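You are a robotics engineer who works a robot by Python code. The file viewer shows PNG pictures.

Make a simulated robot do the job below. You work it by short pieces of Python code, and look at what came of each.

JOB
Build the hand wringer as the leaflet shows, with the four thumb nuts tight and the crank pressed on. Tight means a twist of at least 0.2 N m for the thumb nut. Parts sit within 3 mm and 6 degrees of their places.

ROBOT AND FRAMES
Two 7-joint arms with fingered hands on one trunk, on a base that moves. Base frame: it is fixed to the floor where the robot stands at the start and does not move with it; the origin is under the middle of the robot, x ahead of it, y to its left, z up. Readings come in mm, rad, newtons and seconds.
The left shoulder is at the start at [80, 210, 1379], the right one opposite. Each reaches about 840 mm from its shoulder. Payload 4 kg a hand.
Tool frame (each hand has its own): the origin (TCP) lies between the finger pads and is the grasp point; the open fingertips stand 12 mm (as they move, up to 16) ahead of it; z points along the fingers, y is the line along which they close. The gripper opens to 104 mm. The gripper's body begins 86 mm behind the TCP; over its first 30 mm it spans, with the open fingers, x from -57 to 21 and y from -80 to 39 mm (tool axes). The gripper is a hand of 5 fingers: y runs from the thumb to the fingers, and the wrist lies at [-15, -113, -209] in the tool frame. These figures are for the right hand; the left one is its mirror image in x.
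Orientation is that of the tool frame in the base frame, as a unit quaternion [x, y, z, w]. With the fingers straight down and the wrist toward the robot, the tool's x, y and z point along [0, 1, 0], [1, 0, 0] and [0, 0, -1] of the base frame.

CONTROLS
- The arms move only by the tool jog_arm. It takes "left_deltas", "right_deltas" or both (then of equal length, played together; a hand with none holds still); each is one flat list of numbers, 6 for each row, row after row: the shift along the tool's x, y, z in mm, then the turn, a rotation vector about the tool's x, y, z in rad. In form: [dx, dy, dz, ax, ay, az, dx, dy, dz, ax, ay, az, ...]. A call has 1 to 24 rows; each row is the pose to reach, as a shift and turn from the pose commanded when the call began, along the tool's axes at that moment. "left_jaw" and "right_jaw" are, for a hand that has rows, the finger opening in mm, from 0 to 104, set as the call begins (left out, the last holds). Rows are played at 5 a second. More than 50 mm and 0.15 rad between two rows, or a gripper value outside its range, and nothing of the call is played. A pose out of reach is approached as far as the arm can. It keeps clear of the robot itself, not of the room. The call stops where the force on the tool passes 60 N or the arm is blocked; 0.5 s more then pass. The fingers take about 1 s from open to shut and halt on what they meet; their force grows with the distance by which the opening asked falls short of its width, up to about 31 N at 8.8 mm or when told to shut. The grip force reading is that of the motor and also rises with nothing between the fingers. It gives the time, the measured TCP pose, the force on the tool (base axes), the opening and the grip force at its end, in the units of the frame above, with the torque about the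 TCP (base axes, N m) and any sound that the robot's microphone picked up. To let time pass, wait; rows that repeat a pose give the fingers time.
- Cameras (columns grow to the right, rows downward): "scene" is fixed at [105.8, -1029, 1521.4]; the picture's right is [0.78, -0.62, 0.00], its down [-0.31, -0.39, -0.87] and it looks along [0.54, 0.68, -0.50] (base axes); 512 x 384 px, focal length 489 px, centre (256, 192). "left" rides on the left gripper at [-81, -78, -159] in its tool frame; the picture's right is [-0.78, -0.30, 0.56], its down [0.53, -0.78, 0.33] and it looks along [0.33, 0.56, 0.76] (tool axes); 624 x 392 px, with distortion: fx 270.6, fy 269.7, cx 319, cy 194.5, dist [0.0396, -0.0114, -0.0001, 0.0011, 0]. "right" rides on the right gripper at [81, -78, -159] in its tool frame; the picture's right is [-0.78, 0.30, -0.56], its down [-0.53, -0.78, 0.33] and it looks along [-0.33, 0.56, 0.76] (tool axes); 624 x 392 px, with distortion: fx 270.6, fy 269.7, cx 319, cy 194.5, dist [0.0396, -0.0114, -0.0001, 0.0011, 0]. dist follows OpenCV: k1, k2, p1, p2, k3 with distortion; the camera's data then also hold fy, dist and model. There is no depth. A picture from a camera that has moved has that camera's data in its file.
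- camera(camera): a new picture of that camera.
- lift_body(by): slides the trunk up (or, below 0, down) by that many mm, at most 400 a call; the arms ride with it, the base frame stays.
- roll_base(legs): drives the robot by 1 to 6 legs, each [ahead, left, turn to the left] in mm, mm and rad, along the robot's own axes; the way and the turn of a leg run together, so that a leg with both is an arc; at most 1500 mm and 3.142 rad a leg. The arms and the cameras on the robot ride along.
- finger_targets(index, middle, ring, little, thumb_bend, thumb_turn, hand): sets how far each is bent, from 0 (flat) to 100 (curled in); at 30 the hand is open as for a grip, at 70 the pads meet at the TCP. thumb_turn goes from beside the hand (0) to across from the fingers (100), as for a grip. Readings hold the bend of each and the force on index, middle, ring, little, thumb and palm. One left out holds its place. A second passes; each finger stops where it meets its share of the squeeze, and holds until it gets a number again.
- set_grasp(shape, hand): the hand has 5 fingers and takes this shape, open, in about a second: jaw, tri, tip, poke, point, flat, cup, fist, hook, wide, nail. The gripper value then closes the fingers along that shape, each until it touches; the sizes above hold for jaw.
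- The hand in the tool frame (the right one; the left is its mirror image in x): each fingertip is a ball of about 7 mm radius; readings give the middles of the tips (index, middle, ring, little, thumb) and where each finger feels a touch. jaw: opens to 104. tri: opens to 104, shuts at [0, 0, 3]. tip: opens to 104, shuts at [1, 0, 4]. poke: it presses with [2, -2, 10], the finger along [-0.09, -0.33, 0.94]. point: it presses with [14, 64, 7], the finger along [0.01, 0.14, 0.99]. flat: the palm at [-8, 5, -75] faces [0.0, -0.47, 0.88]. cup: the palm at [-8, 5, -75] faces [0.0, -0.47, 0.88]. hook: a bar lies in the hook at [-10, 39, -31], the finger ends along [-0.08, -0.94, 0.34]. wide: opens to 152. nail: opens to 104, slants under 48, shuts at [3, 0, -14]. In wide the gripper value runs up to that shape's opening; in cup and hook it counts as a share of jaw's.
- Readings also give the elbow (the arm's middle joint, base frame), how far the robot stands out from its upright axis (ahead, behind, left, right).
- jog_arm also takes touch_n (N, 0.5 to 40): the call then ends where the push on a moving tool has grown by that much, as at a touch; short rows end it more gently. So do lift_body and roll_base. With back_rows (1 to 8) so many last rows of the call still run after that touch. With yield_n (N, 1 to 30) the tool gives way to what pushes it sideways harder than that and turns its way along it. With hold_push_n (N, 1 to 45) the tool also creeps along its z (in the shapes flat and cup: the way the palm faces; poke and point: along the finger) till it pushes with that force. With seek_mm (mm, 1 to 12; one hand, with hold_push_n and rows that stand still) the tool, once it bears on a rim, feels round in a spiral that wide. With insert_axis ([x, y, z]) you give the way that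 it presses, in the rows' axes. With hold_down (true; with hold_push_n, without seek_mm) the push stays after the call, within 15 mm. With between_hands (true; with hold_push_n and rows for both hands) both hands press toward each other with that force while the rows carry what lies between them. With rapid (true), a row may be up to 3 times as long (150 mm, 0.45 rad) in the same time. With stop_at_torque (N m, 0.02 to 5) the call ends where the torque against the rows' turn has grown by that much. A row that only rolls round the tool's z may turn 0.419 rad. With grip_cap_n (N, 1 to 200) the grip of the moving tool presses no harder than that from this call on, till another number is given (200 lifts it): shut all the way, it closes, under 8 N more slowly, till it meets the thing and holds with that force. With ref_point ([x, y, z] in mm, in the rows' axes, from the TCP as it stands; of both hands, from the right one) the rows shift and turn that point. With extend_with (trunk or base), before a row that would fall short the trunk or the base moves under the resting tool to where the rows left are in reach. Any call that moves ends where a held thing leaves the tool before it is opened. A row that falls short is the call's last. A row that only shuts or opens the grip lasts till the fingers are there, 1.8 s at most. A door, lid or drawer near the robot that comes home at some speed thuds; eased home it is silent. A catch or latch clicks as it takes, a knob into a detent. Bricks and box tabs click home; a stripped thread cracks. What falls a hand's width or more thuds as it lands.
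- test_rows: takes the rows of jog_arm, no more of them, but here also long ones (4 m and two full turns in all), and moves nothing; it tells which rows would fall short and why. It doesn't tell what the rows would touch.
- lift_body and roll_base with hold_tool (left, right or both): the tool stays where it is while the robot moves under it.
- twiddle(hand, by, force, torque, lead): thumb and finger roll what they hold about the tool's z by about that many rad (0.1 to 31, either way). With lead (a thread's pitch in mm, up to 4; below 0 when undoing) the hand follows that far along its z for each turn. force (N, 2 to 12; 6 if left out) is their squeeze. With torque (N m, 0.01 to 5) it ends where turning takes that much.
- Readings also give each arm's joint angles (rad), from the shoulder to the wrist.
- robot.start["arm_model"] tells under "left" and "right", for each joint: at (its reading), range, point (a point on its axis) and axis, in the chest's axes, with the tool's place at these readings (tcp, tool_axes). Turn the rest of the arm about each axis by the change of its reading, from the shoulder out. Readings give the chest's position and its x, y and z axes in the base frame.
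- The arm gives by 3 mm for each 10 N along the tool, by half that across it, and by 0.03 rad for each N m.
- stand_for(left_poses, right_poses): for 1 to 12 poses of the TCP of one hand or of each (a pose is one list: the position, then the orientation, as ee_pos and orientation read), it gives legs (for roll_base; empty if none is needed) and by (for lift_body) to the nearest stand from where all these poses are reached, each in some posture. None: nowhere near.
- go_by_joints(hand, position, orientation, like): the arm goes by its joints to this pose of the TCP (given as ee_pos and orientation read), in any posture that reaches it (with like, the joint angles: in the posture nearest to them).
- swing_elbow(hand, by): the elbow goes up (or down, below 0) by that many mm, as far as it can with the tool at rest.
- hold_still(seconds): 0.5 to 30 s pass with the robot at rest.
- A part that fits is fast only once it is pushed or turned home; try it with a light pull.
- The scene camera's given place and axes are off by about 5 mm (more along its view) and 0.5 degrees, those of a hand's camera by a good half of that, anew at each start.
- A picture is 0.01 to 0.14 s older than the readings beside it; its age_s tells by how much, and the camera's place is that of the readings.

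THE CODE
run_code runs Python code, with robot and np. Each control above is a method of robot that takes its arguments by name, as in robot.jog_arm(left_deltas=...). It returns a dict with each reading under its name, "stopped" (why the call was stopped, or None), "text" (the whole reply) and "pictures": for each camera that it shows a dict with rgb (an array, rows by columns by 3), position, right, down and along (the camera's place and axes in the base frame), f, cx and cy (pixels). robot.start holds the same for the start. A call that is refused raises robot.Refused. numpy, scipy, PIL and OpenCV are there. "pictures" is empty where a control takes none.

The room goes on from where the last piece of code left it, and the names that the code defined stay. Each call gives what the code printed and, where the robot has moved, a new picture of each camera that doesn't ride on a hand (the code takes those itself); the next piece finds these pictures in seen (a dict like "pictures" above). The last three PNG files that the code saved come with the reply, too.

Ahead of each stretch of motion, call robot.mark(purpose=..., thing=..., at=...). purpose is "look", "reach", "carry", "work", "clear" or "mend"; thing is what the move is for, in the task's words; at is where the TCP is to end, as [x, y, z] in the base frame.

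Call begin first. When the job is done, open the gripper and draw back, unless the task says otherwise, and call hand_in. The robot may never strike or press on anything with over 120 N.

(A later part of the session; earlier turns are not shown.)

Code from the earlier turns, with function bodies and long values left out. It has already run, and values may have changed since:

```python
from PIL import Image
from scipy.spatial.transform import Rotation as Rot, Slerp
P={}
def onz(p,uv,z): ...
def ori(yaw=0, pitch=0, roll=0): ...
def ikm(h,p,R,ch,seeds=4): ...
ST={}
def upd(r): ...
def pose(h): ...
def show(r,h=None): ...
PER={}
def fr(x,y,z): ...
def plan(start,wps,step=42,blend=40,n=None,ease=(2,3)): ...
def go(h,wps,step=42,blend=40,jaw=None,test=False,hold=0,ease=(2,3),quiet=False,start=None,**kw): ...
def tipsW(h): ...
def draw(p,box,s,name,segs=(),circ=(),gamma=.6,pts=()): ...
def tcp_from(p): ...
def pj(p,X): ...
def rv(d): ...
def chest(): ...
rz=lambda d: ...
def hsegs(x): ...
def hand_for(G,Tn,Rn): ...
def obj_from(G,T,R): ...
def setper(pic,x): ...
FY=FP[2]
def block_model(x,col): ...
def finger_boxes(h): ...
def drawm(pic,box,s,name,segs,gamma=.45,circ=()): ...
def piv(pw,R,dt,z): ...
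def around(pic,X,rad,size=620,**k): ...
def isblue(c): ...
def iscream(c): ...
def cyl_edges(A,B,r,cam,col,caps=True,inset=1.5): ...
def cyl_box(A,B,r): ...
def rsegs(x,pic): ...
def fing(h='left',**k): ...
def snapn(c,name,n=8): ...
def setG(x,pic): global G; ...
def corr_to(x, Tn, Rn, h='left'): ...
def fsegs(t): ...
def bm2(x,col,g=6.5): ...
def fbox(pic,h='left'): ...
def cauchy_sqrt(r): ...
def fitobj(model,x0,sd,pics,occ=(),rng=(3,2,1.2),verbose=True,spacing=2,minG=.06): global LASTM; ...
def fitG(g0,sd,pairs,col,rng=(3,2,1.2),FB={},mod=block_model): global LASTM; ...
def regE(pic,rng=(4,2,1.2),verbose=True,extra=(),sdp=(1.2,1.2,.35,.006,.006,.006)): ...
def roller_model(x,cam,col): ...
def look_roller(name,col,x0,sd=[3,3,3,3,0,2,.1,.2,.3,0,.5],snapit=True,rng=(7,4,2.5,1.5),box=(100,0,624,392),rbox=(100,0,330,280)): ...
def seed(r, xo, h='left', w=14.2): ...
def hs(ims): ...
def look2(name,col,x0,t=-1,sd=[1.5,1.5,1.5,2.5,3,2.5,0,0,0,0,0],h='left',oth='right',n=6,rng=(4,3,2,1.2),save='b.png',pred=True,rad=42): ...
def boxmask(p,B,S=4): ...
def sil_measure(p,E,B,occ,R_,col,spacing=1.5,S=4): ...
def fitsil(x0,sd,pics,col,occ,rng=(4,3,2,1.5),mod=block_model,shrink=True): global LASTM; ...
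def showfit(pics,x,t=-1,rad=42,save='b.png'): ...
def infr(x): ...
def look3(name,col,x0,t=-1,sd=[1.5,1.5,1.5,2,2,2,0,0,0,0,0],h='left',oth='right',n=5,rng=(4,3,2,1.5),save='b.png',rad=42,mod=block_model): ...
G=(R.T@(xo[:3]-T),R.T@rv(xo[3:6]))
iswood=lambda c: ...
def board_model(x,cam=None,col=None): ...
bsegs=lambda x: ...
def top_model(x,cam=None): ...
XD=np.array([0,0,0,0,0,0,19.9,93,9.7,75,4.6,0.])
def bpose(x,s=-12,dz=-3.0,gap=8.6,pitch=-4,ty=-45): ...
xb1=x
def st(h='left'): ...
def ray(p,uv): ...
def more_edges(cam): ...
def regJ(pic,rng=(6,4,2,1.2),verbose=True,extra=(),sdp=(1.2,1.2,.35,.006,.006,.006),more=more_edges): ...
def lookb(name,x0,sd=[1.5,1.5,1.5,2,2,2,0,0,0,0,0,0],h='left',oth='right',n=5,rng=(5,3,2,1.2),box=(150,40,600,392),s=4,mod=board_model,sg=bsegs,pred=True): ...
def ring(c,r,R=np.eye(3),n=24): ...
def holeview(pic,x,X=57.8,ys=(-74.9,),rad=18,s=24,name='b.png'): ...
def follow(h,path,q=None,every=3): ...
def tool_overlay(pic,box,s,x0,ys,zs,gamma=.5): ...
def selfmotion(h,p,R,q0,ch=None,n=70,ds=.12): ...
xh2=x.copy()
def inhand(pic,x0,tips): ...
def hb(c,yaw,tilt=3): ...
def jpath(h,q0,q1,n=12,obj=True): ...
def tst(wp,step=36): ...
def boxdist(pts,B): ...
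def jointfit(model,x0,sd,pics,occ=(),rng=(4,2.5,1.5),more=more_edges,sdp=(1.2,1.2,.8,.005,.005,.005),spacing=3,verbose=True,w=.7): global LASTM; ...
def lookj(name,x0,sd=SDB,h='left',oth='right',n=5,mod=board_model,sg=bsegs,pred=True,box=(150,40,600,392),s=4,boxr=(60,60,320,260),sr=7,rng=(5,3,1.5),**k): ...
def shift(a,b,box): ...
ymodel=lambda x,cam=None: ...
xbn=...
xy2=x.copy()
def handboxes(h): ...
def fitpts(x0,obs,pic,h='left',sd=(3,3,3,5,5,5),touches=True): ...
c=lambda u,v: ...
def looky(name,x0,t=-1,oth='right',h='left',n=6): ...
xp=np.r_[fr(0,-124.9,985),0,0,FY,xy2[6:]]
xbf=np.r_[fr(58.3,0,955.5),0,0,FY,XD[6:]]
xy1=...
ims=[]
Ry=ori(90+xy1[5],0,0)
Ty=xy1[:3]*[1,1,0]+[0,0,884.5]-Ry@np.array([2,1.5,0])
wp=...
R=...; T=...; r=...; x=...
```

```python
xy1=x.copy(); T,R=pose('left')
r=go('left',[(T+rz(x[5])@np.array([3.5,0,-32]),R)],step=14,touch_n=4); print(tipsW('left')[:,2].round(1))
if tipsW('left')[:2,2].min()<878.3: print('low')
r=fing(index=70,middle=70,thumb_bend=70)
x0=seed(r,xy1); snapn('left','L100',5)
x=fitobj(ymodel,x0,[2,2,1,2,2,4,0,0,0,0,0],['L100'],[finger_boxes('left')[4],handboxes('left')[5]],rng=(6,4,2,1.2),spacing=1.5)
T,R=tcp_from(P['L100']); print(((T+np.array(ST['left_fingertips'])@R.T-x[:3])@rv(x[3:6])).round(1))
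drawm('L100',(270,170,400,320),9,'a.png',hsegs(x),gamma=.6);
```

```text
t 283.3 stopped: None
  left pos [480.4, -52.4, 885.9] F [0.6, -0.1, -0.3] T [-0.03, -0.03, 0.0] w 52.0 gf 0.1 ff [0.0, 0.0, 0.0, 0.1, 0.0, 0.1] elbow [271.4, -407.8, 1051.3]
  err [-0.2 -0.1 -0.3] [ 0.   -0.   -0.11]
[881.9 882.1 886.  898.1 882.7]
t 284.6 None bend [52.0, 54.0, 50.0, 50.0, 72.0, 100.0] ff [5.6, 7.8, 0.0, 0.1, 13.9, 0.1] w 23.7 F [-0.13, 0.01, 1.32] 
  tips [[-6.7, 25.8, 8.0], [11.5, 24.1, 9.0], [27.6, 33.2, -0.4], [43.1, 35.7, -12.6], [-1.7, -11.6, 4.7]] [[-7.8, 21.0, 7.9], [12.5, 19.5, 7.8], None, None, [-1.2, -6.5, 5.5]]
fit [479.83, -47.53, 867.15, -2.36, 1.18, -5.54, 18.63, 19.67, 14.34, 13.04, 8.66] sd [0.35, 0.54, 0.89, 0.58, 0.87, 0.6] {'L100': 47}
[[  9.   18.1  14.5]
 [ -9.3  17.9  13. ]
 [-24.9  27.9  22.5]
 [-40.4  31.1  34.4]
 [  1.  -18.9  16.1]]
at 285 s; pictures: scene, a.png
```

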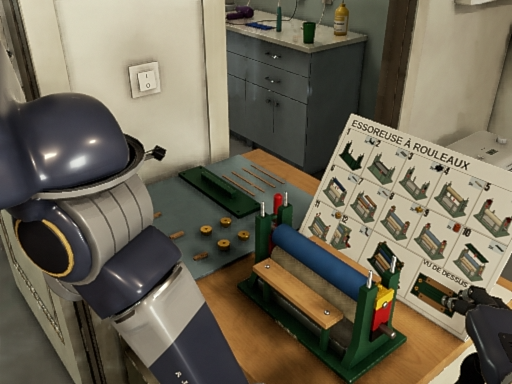

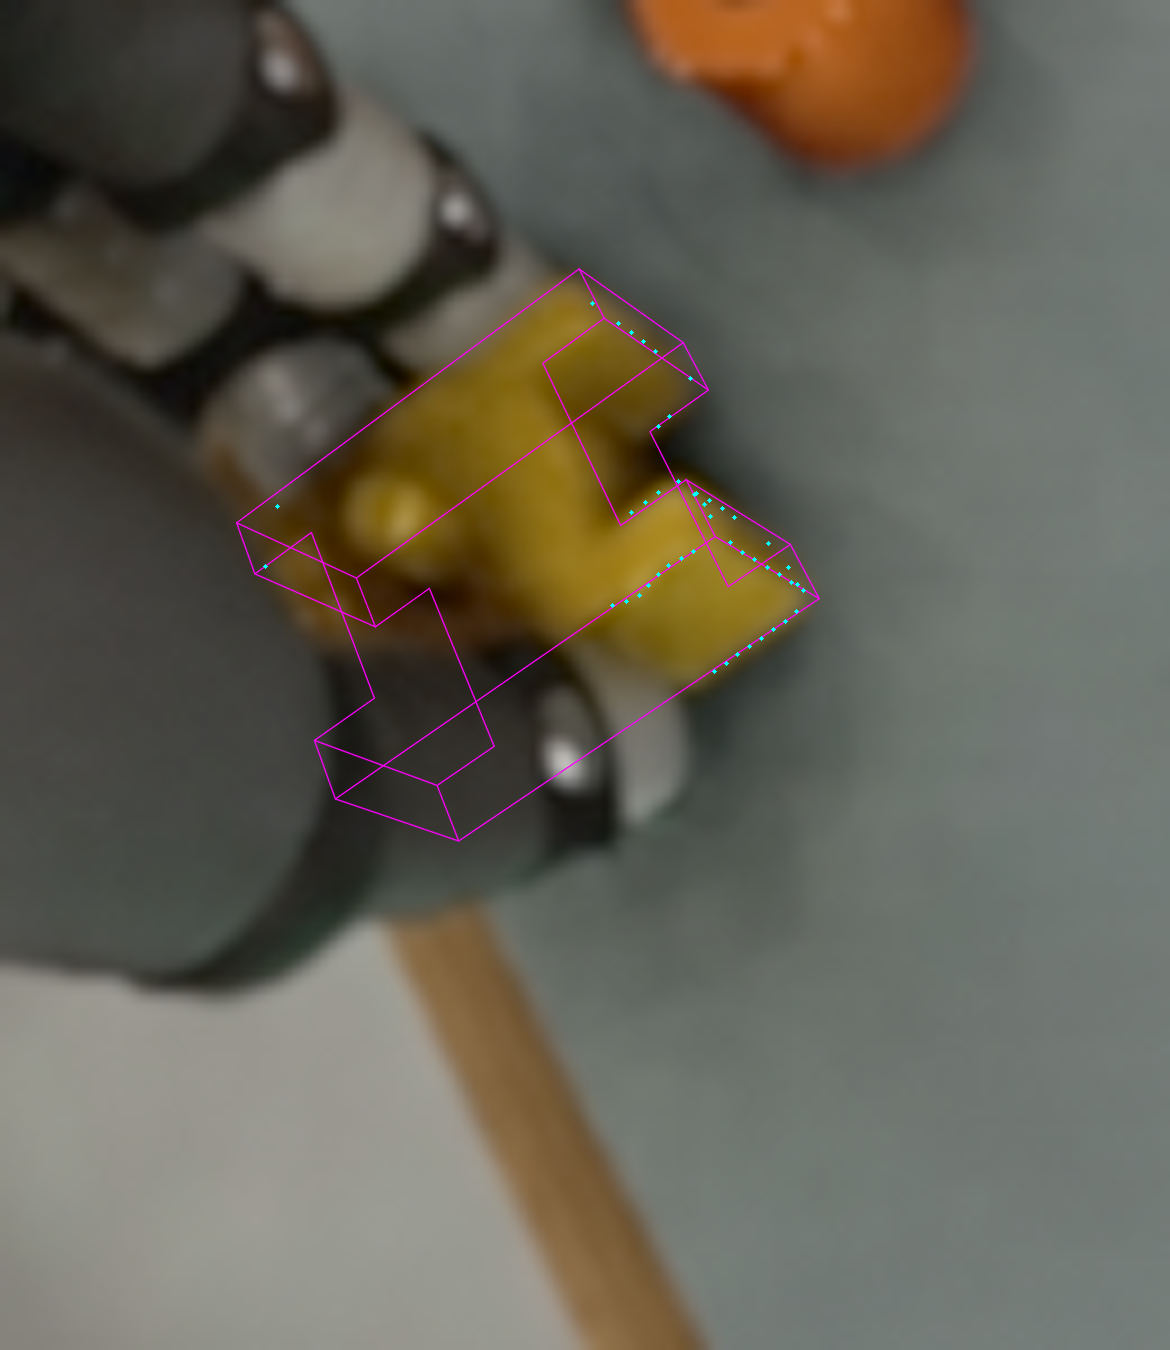

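```python
setG(x,'L100'); T,R=pose('left')
T1,R1=hand_for(G,fr(0,124.9,1038),rz(FY)); print(T1,np.degrees(Rot.from_matrix(ori(90,0,0).T@R1).as_rotvec()))
wp=[(T+[5,-5,70],R,30),(np.array([570,-300,1080.]),R1,60),(T1+[0,0,42],R1,25),(T1,R1)]
robot.mark(purpose='carry',thing='yellow block',at=hand_for(G,fr(0,124.9,1002),rz(FY))[0].tolist())
r=tst(wp,40)
if 'every row' in r['text']:
    r=go('left',wp,step=40,ease=(4,5)); st(); print(ST['left_joint angles'])
    x=looky('L101',x,t=1)
```

```text
[ 621.15921355 -456.3768964  1059.26055247] [-2.36390775 -1.3294528   4.81932914]
every row is in reach
t 288.8 stopped: None
  left pos [624.4, -456.9, 1059.1] F [0.0, -0.1, -0.4] T [0.0, 0.0, 0.01] w 23.4 gf 13.6 ff [5.7, 8.4, 0.0, 0.0, 13.9, 0.0] elbow [312.8, -477.2, 1208.0]
  err [ 3.2 -0.5 -0.2] [-0.07 -0.04  0.  ]
288.8 [624.4, -456.9, 1059.1] bend [51.0, 53.0, 50.0, 50.0, 72.0, 100.0] ff [5.7, 8.4, 0.0, 0.0, 13.9, 0.0] 
  tips [[-6.7, 25.8, 8.0], [11.3, 25.8, 8.9], [27.6, 33.2, -0.4], [43.1, 35.7, -12.6], [0.8, -12.3, 3.9]] touch [[-7.0, 20.5, 5.8], [12.4, 21.1, 9.0], None, None, [0.6, -7.6, 5.1]] F [0.0, -0.1, -0.4]
[-1.213, 1.41, 1.216, 0.881, -1.908, -1.873, 1.721]
L101 n 60 12 mad 0.53 [0.3381, -0.4292, -0.0024, -0.0028, -0.0007, -0.0072] tcp shift [0.7 0.7 0.2] more [np.float64(0.51), np.float64(-0.1), None, None]
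pred in frame [   2.9  124.8 1037.7] [-0.1  0.1 -0.4]
silfit [622.3, -449.24, 1037.23, -0.69, -0.09, -4.6, 18.63, 19.67, 14.34, 13.04, 8.66] bias [0.54 0.56] sd [0.27, 0.32, 0.4, 1.32, 1.07, 0.75, 0.18, 0.19] {'L101': 22, 'L101r': 20} cost 7.3
in frame [   1.2  124.7 1037.2] [-0.7 -0.1 -4.3]
fit [621.77, -448.89, 1037.21, -4.21, 0.66, -5.18, 18.63, 19.67, 14.34, 13.04, 8.66] sd [0.19, 0.23, 0.24, 0.72, 0.6, 0.39] {'L101': 70, 'L101r': 43}
in frame [   0.6  125.  1037.2] [-4.2  0.7 -4.9]
touch in block [[9.8, 12.8, 17.5], [-9.5, 13.8, 13.9], [2.0, -15.2, 15.7]]
at 289 s; pictures: scene, a.png
```

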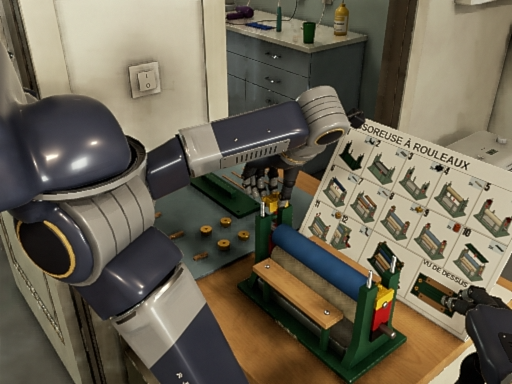

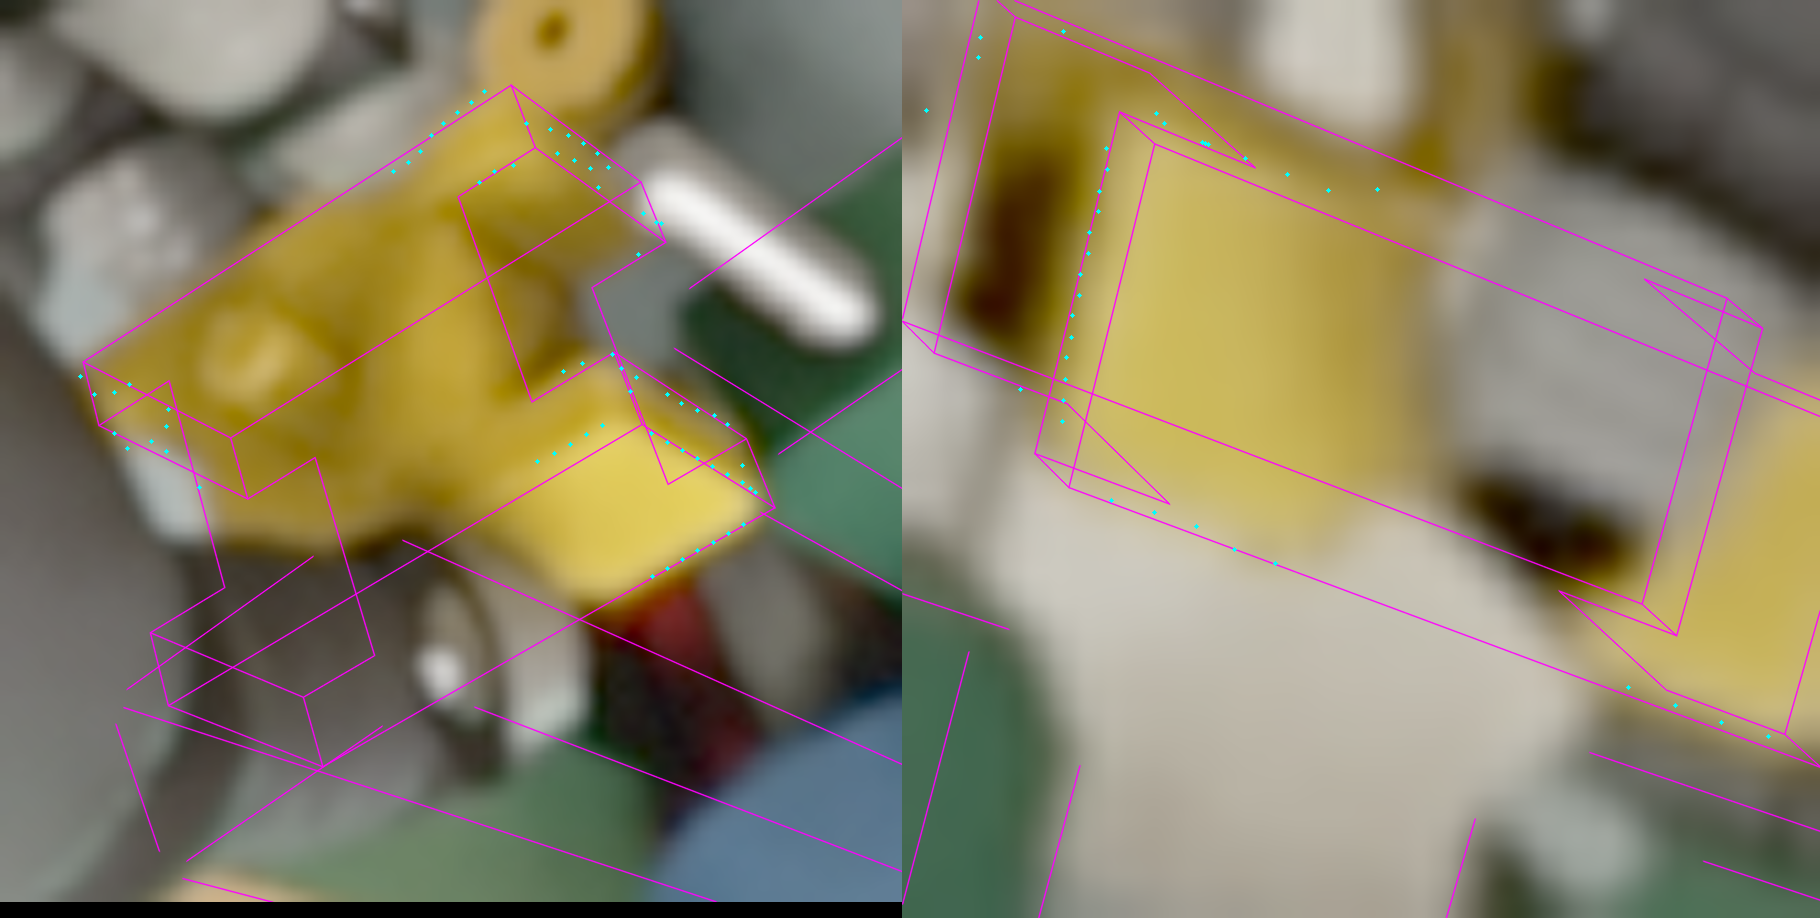

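```python
x[3]=-3.3; setG(x,'L101')
Tn,Rn=corr_to(x,fr(0,124.9,1031.5),rz(FY)); print(Tn-pose('left')[0])
r=go('left',[(Tn,Rn)],step=5,touch_n=3,hold=1)
x=looky('L102',x,t=1,n=8); st()
ims=[]
for p in ('L102','L102r'):
    u=np.ravel(pj(P[p],x[:3]+[8 if p=='L102' else 0,0,5])).round().astype(int); hh=int((26 if p=='L102' else 36)*P[p]['f']/np.linalg.norm(x[:3]-P[p]['position'])); ims.append(draw(P[p],(u[0]-hh,max(0,u[1]-hh),u[0]+hh,u[1]+hh),900//(2*hh),None,gamma=.5))
Image.fromarray(hs(ims)).save('b.png')
```

```text
[-0.35025158 -0.99673587 -6.18892338]
t 290.4 stopped: None
  left pos [622.2, -457.8, 1051.8] F [1.0, -0.9, -0.1] T [-0.01, -0.01, -0.01] w 23.4 gf 13.9 ff [5.5, 8.4, 0.0, 0.1, 13.9, 0.0] elbow [324.0, -474.7, 1208.1]
  err [-1.8  0.1 -1.1] [-0.27  0.06  0.15]
L102 n 65 12 mad 0.51 [0.53, -0.6503, -0.004, -0.0026, -0.0002, -0.0043] tcp shift [0.9 0.8 0.2] more [np.float64(0.61), np.float64(-1.06), None, None]
pred in frame [  -0.8  124.8 1031. ] [-0.2  0.1  0.3]
silfit [620.51, -449.63, 1031.38, 0.46, -0.54, -0.59, 18.63, 19.67, 14.34, 13.04, 8.66] bias [0.52 0.49] sd [0.31, 0.36, 0.47, 1.54, 1.07, 0.58, 0.16, 0.22] {'L102': 34, 'L102r': 12} cost 5.4
in frame [  -0.6  124.3 1031.4] [ 0.5 -0.5 -0.3]
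fit [620.41, -449.77, 1031.42, -2.5, -0.83, -0.03, 18.63, 19.67, 14.34, 13.04, 8.66] sd [0.2, 0.23, 0.25, 0.64, 0.61, 0.39] {'L102': 78, 'L102r': 37}
in frame [  -0.7  124.1 1031.4] [-2.5 -0.8  0.3]
touch in block [[9.5, 13.0, 17.3], [-10.1, 13.4, 13.9], [2.3, -14.3, 14.3]]
290.4 [622.2, -457.8, 1051.8] bend [51.0, 53.0, 50.0, 50.0, 72.0, 100.0] ff [5.5, 8.4, 0.0, 0.1, 13.9, 0.0] 
  tips [[-6.7, 25.8, 8.0], [11.3, 25.8, 8.9], [27.6, 33.2, -0.4], [43.1, 35.7, -12.6], [0.8, -12.3, 3.9]] touch [[-6.7, 20.6, 5.8], [13.0, 20.6, 9.1], None, None, [0.5, -6.9, 5.7]] F [1.0, -0.9, -0.1]
at 290 s; pictures: scene, a.png, b.png
```

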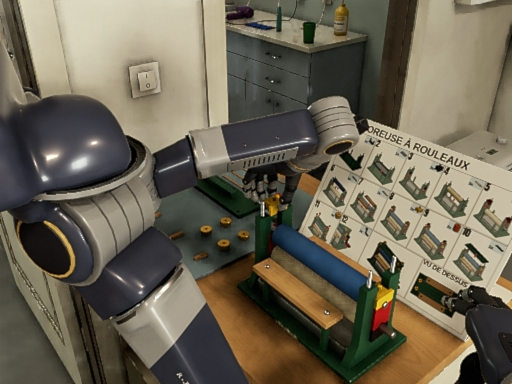

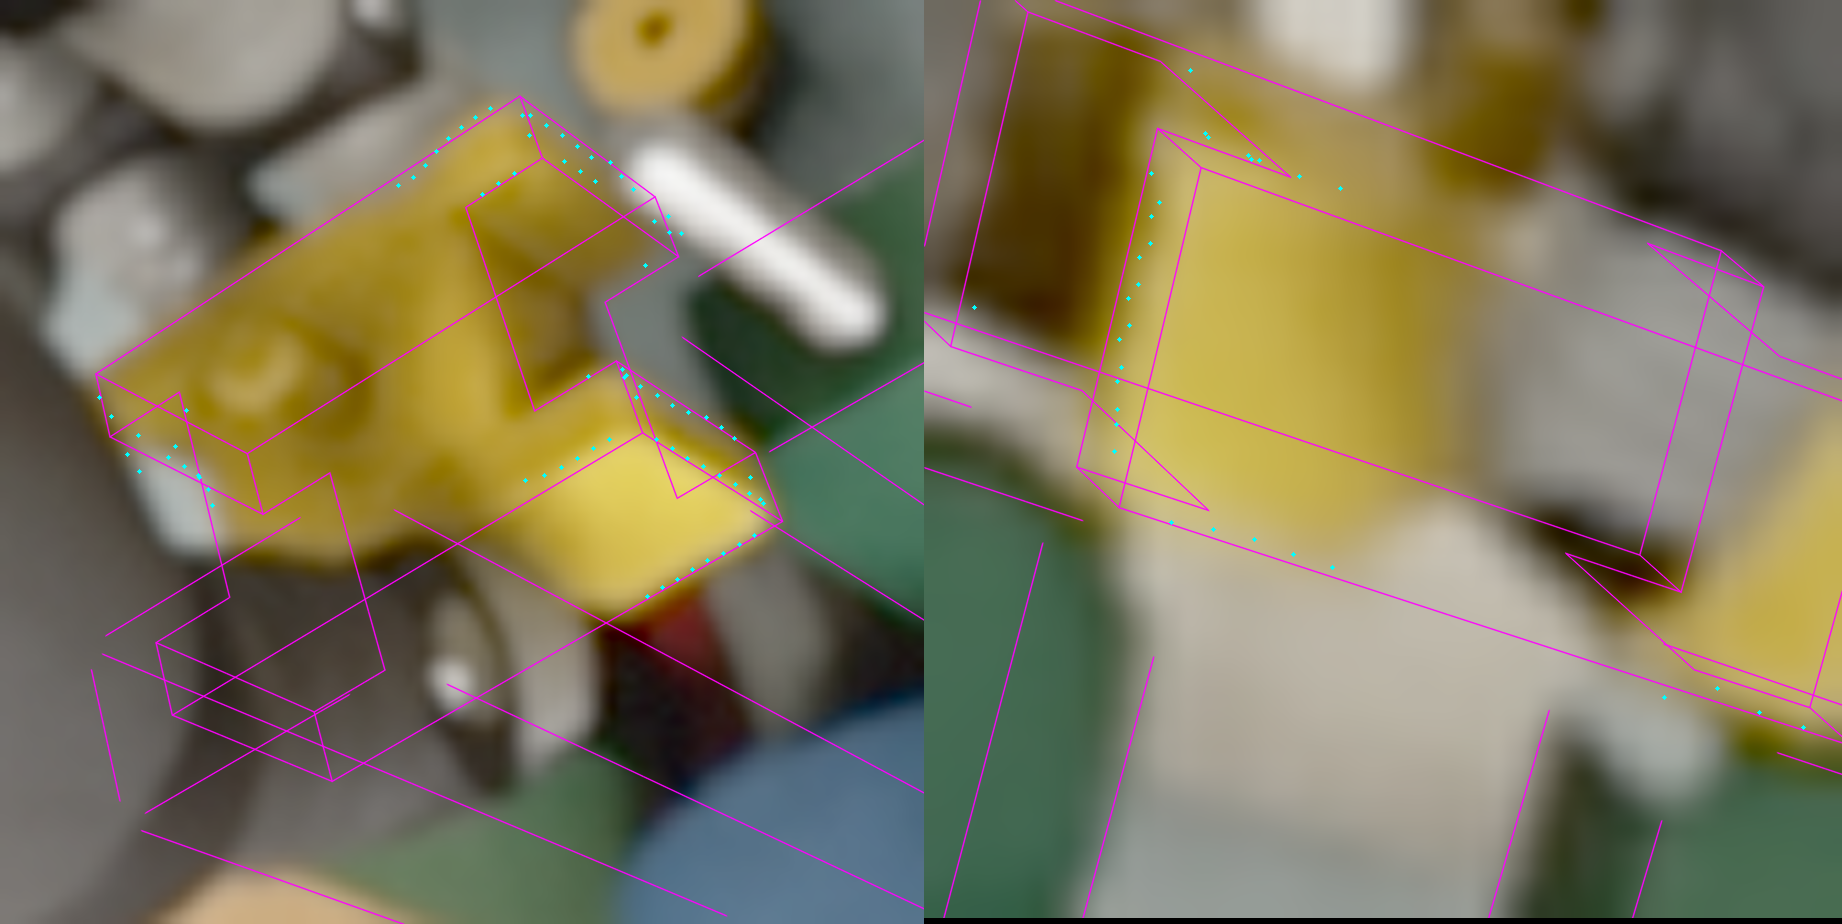

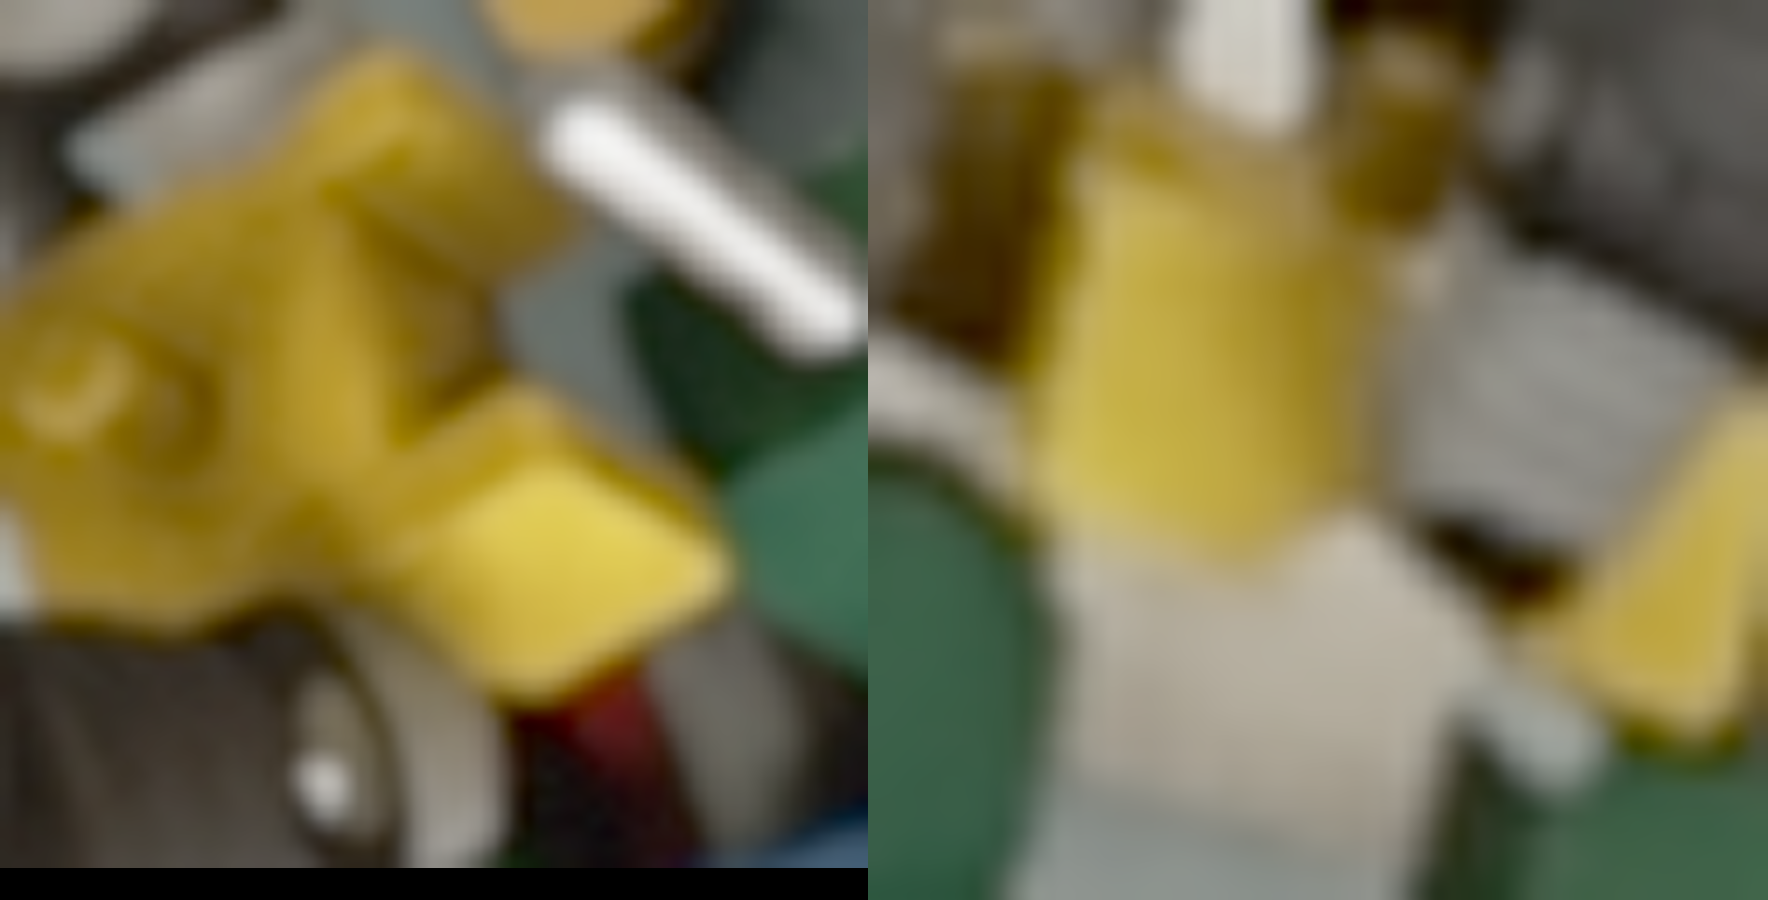

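```python
setG(x,'L102')
Tn,Rn=corr_to(x,fr(0,125.1,1030),rz(FY)); print(Tn-pose('left')[0]); T0=pose('left')[0]
r=go('left',[(Tn,Rn,.5),(Tn+[0,0,-28],Rn)],step=4.5,touch_n=3); print('down',(pose('left')[0]-T0).round(1)); st()
snapn('left','L103',6); snapn('right','L103r',6); setper('L103',PER['L102']); setper('L103r',PER['L102r'])
To,Ro=obj_from(G,*tcp_from(P['L103'])); xp=x.copy(); xp[:3]=To; xp[3:6]=np.degrees(Rot.from_matrix(Ro).as_rotvec()); infr(xp); LASTM={}; showfit(['L103','L103r'],xp,1,40,'a.png')
```

```text
[ 0.916404    0.5158327  -1.57100867]
t 292.8 stopped: None
  left pos [621.9, -456.9, 1021.8] F [-0.1, -1.3, 1.2] T [-0.04, 0.0, 0.01] w 23.4 gf 14.8 ff [5.4, 8.5, 0.0, 0.1, 15.2, 0.0] elbow [327.9, -470.9, 1191.0]
  err [-1.2  0.4 -0.4] [ 0.02 -0.22 -0.08]
down [ -0.3   0.9 -30. ]
292.8 [621.9, -456.9, 1021.8] bend [51.0, 53.0, 50.0, 50.0, 72.0, 100.0] ff [5.4, 8.5, 0.0, 0.1, 15.2, 0.0] 
  tips [[-6.7, 25.8, 8.0], [11.3, 25.8, 8.9], [27.6, 33.2, -0.4], [43.1, 35.7, -12.6], [0.6, -11.0, 4.0]] touch [[-7.3, 21.3, 6.2], [12.2, 20.4, 9.2], None, None, [0.7, -7.2, 6.0]] F [-0.1, -1.3, 1.2]
noise 7.08
in frame [   1.   125.1 1001.9] [-0.1 -0.3  0. ]
at 293 s; pictures: scene, a.png
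```

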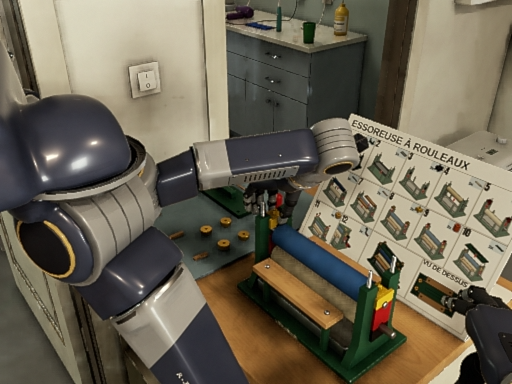

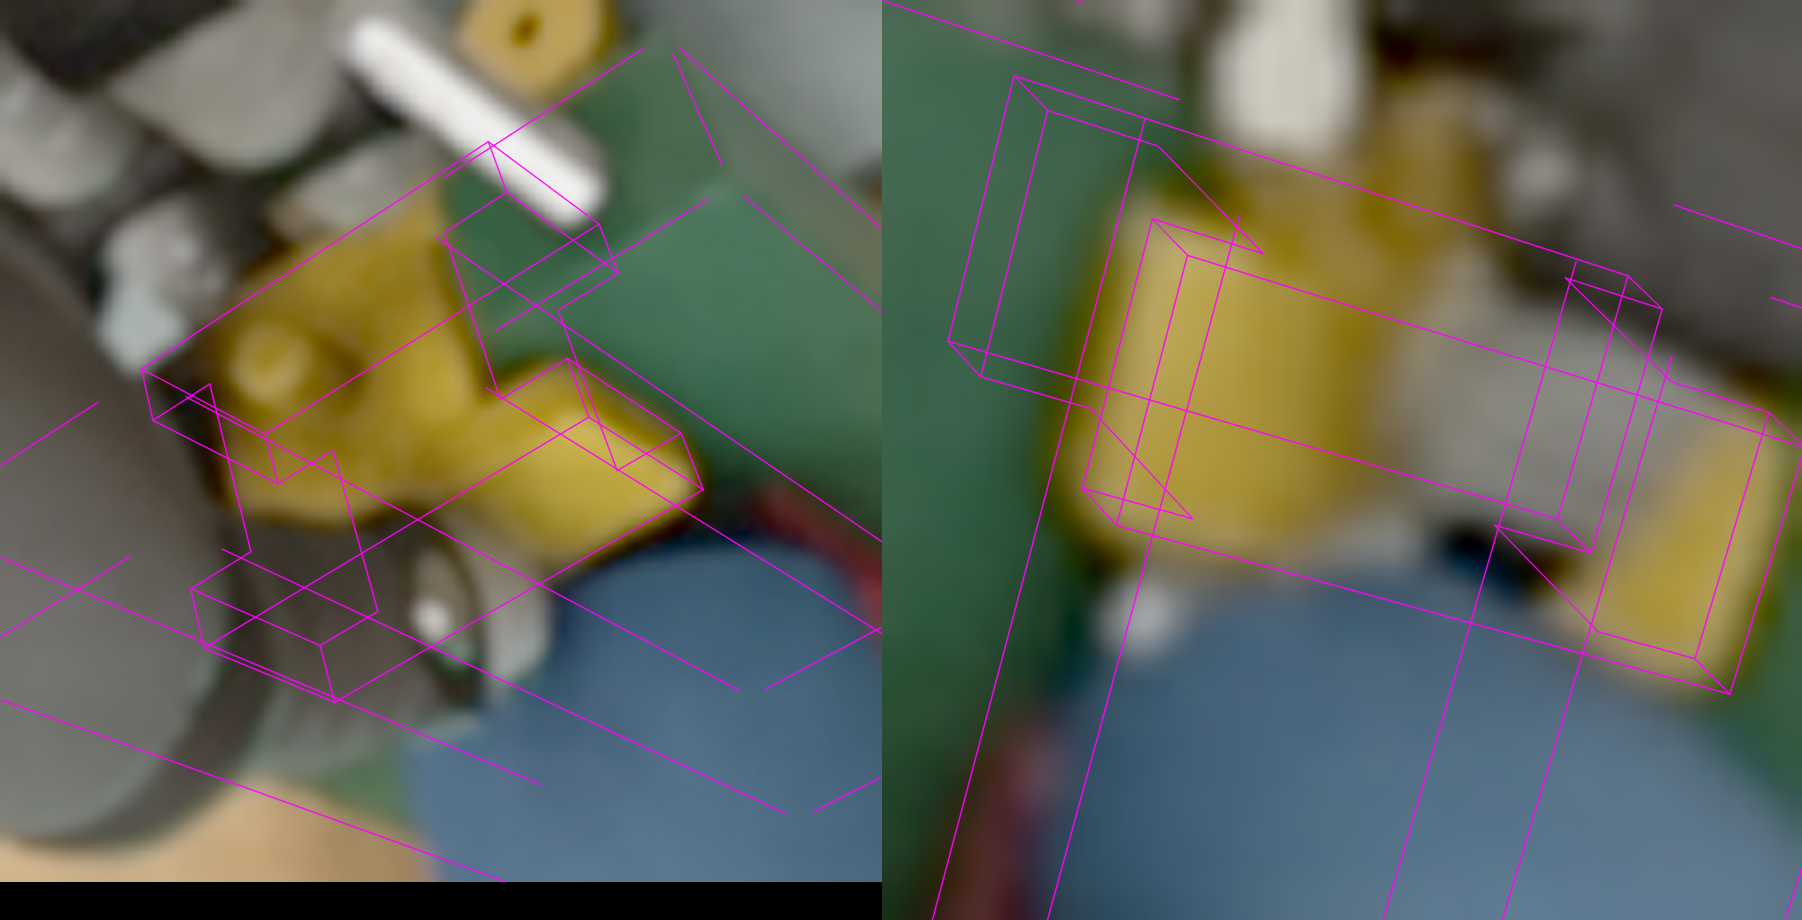

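```python
robot.mark(purpose='clear',thing='yellow block',at=(pose('left')[0]+[0,0,80]).tolist())
r=upd(robot.jog_arm(left_deltas=[0]*6,left_jaw=46)); show(r,'left')
snapn('left','L104',6); snapn('right','L104r',6); setper('L104',PER['L102']); setper('L104r',PER['L102r']); st()
xp=np.r_[fr(0,124.9,984.6),0,0,FY,xy2[6:]]; LASTM={}; showfit(['L104','L104r'],xp,1,45,'a.png')
c4=lambda u,v:(100+u/4-.4,40+v/4-.4)
for q in[(850,505),(1000,365),(1200,180),(1380,10)]: print('wall base',onz(P['L99'],c4(*q),868).round(0),onz(P['L99'],c4(*q),864).round(0))
for q in[(1035,395),(1087,552)]: print('orange',onz(P['L99'],c4(*q),889.4).round(1))
for q in[(1052,492),(1163,418),(1345,858),(1507,748)]: print('stick',onz(P['L99'],c4(*q),874.5).round(1))
for k in P:
    if k.startswith('L') and not k.endswith('r') and P[k].get('cam')=='left':
        T_,R_=tcp_from(P[k])
        if T_[1]>-40 and T_[2]<1000: print(k,T_.round(0),'yaw',np.degrees(np.arctan2(R_[1,1],R_[0,1])).round(0),'z',R_[:,2].round(2),'wrist',(T_+R_@[15,-113,-209]).round(0),'cam',P[k]['position'].round(0))
```

```text
t 294.3 stopped: None
  left pos [621.9, -457.4, 1021.5] F [-0.4, 0.4, 1.6] T [-0.11, -0.02, -0.03] w 55.4 gf 0.0 ff [0.0, 0.0, 0.1, 0.0, 1.8, 0.1] elbow [327.9, -470.9, 1191.0]
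noise 4.8
294.3 [621.9, -457.4, 1021.5] bend [52.0, 52.0, 39.0, 40.0, 45.0, 99.0] ff [0.0, 0.0, 0.1, 0.0, 1.8, 0.1] 
  tips [[-6.1, 29.9, 4.3], [10.8, 30.8, 4.6], [27.0, 48.3, 1.2], [41.6, 48.2, -13.8], [-0.8, -40.4, 0.7]] touch [None, None, None, None, [-3.0, -43.3, 10.7]] F [-0.4, 0.4, 1.6]
wall base [487.  51. 868.] [486.  55. 864.]
wall base [541.  50. 868.] [542.  54. 864.]
wall base [606.  49. 868.] [607.  52. 864.]
wall base [657.  48. 868.] [660.  52. 864.]
orange [542.4  16.2 889.4]
orange [528.4 -24.8 889.4]
stick [530.5   3.7 874.5]
stick [559.3  -1.7 874.5]
stick [526.7 -98.6 874.5]
stick [558.7 -99.7 874.5]
L12 [475.  -2. 941.] yaw -39.0 z [ 0.45  0.55 -0.71] wrist [ 300.  -36. 1099.] cam [300. -80. 999.]
L13 [474.  -2. 941.] yaw -40.0 z [ 0.45  0.55 -0.71] wrist [ 300.  -35. 1100.] cam [299. -79. 999.]
L14 [483.  21. 898.] yaw -44.0 z [ 0.49  0.51 -0.71] wrist [ 306.   -0. 1056.] cam [303. -44. 956.]
L15 [485.  22. 890.] yaw -44.0 z [ 0.49  0.51 -0.71] wrist [ 308.    1. 1048.] cam [305. -43. 948.]
at 295 s; pictures: scene, a.png
```

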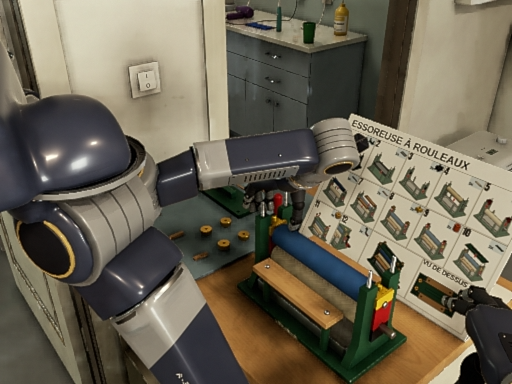

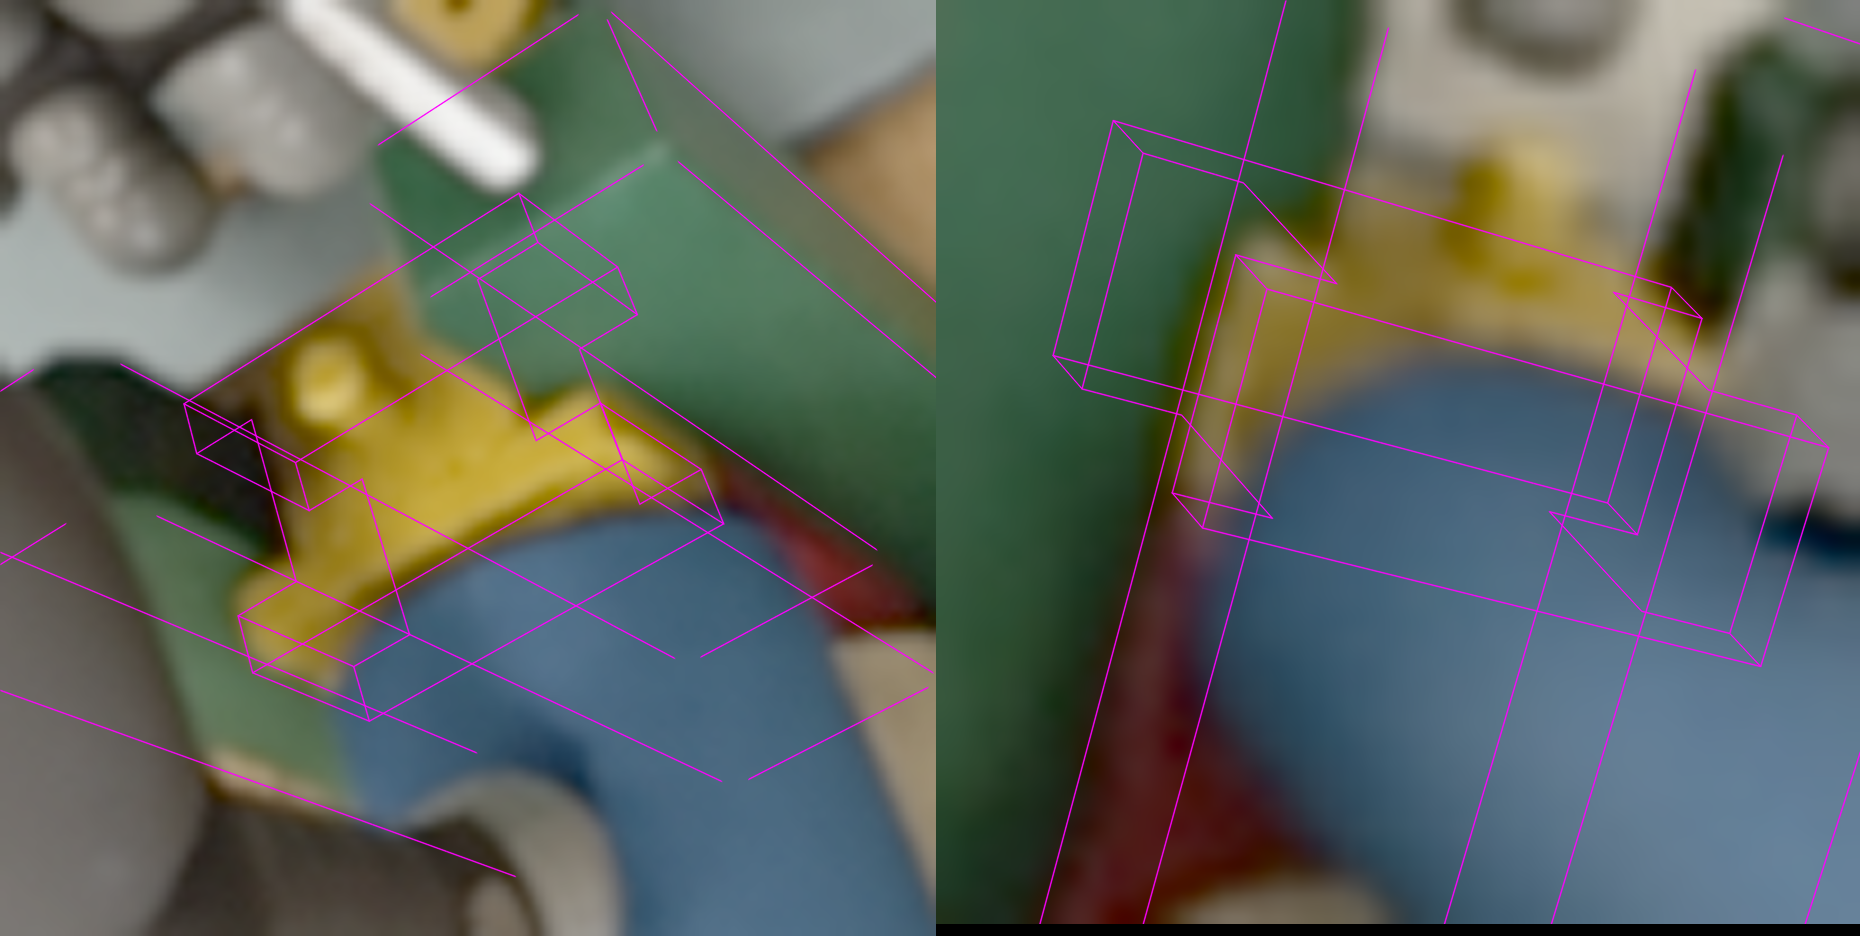

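```python
def isorange(c): return (c[:,0]>c[:,1]*1.5)&(c[:,0]>c[:,2]*2.2)
def omodel(x,cam,col=None):
    col=col or isorange; T=x[:3];R=rv(x[3:6]);H,r,rh=x[6:9]; ax=R[:,2]; v=cam-T; v=v-ax*(v@ax); D=np.linalg.norm(v); v/=D; n=np.cross(ax,v); sn=min(r/D,.99); cs=np.sqrt(1-sn*sn)
    E=[(T+ax*2+r*(s*cs*n+sn*v),T+ax*(H-2)+r*(s*cs*n+sn*v),col) for s in(1,-1)]
    def arc(z,rr,a0,a1,k):
        th=np.radians(np.linspace(a0,a1,k+1)); rr=rr/np.cos(np.radians((a1-a0)/k)/2)**.67; q=[T+ax*z+rr*(np.cos(t)*v+np.sin(t)*n) for t in th]; return [(a,b,col) for a,b in zip(q,q[1:])]
    E+=arc(H-.4,r-.4,100,260,8)+arc(.4,r-.4,-70,70,7)+arc(H,rh,0,360,10)
    return E,[(T+ax*H/2,R,np.array([r*.68,r*.68,H/2-.5]))]
osegs=lambda x,cam=None:[ring(x[:3]+rv(x[3:6])[:,2]*z,r_,rv(x[3:6])) for z,r_ in((0,x[7]),(x[6],x[7]),(x[6],x[8]))]
xoA=fitobj(omodel,[528.4,-24.8,867.8,0,0,0,21.5,12.2,3.8],[2,2,.3,0,0,0,1,.5,.5],['L99','L100'],[],rng=(4,2,1.2),spacing=1.5)
xoB=fitobj(omodel,[542.4,16.2,867.8,0,0,0,*xoA[6:]],[2,2,.3,0,0,0,0,0,0],['L99','L100'],[(np.array([545,1,871.]),rz(-10),np.array([17,4.5,3.5]))],rng=(4,2,1.2),spacing=1.5)
ims=[]
for pic in('L99','L100'):
    u=np.ravel(pj(P[pic],[536,-4,880])).round().astype(int); ims.append(drawm(pic,(u[0]-50,u[1]-50,u[0]+50,u[1]+50),9,None,osegs(xoA)+osegs(xoB),gamma=.6))
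Image.fromarray(hs(ims)).save('a.png')
def opose(xo,yaw,roll,zi):
    R=ori(yaw,0,roll); mid=np.array([2.3,1.0,3.6]); T=np.array([xo[0],xo[1],0])-R@mid; T[2]=zi-(R@np.array([-6.2,20,3.8]))[2]; return T,R
Tg,Rg=opose(xoA,-10,8,881.7); print(Tg)
T,R=pose('left')
wp=[(T+[0,0,70],R,30),(np.array([590,-300,1080.]),ori(45,0,5),60),(Tg+[0,-30,95],ori(0,0,8),35),(Tg+[0,0,36],Rg)]
tst(wp,42); qq=follow('left',plan(pose('left'),wp,42,40),every=4)
```

```text
fit [528.83, -25.46, 867.66, 0.0, 0.0, 0.0, 22.23, 11.02, 3.71] sd [0.1, 0.27, 0.29, 0.36, 0.11, 0.15] {'L99': 54, 'L100': 69}
fit [543.11, 15.7, 867.76, 0.0, 0.0, 0.0, 22.23, 11.02, 3.71] sd [0.1, 0.33, 0.29] {'L99': 44, 'L100': 47}
[527.36526741 -28.02422617 886.32589189]
every row is in reach
0 [ 622. -457. 1035.] [-1.16  1.42  1.35  0.71 -2.02 -1.9   1.91] err 0.0 m 0.11 [ 327. -475. 1215.]
4 [ 608. -388. 1086.] [-1.36  1.38  1.23  1.29 -2.   -1.67  1.21] err 0.0 m 0.34 [ 270. -487. 1201.]
8 [ 582. -271. 1067.] [-1.4   1.21  1.25  1.92 -1.57 -1.37  0.23] err 0.0 m 0.46 [ 254. -474. 1152.]
12 [ 545. -127. 1009.] [-1.02  1.24  1.65  2.27 -0.76 -1.28 -1.09] err 0.0 m 0.3 [ 358. -449. 1168.]
16 [527. -33. 931.] [-0.48  0.91  1.75  2.05 -0.24 -1.67 -1.68] err 0.0 m 0.33 [ 429. -324. 1082.]
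17 [527. -28. 922.] [-0.49  0.73  1.68  2.01 -0.1  -1.7  -1.55] err 0.0 m 0.31 [ 395. -309. 1041.]
at 295 s; pictures: scene, a.png
```

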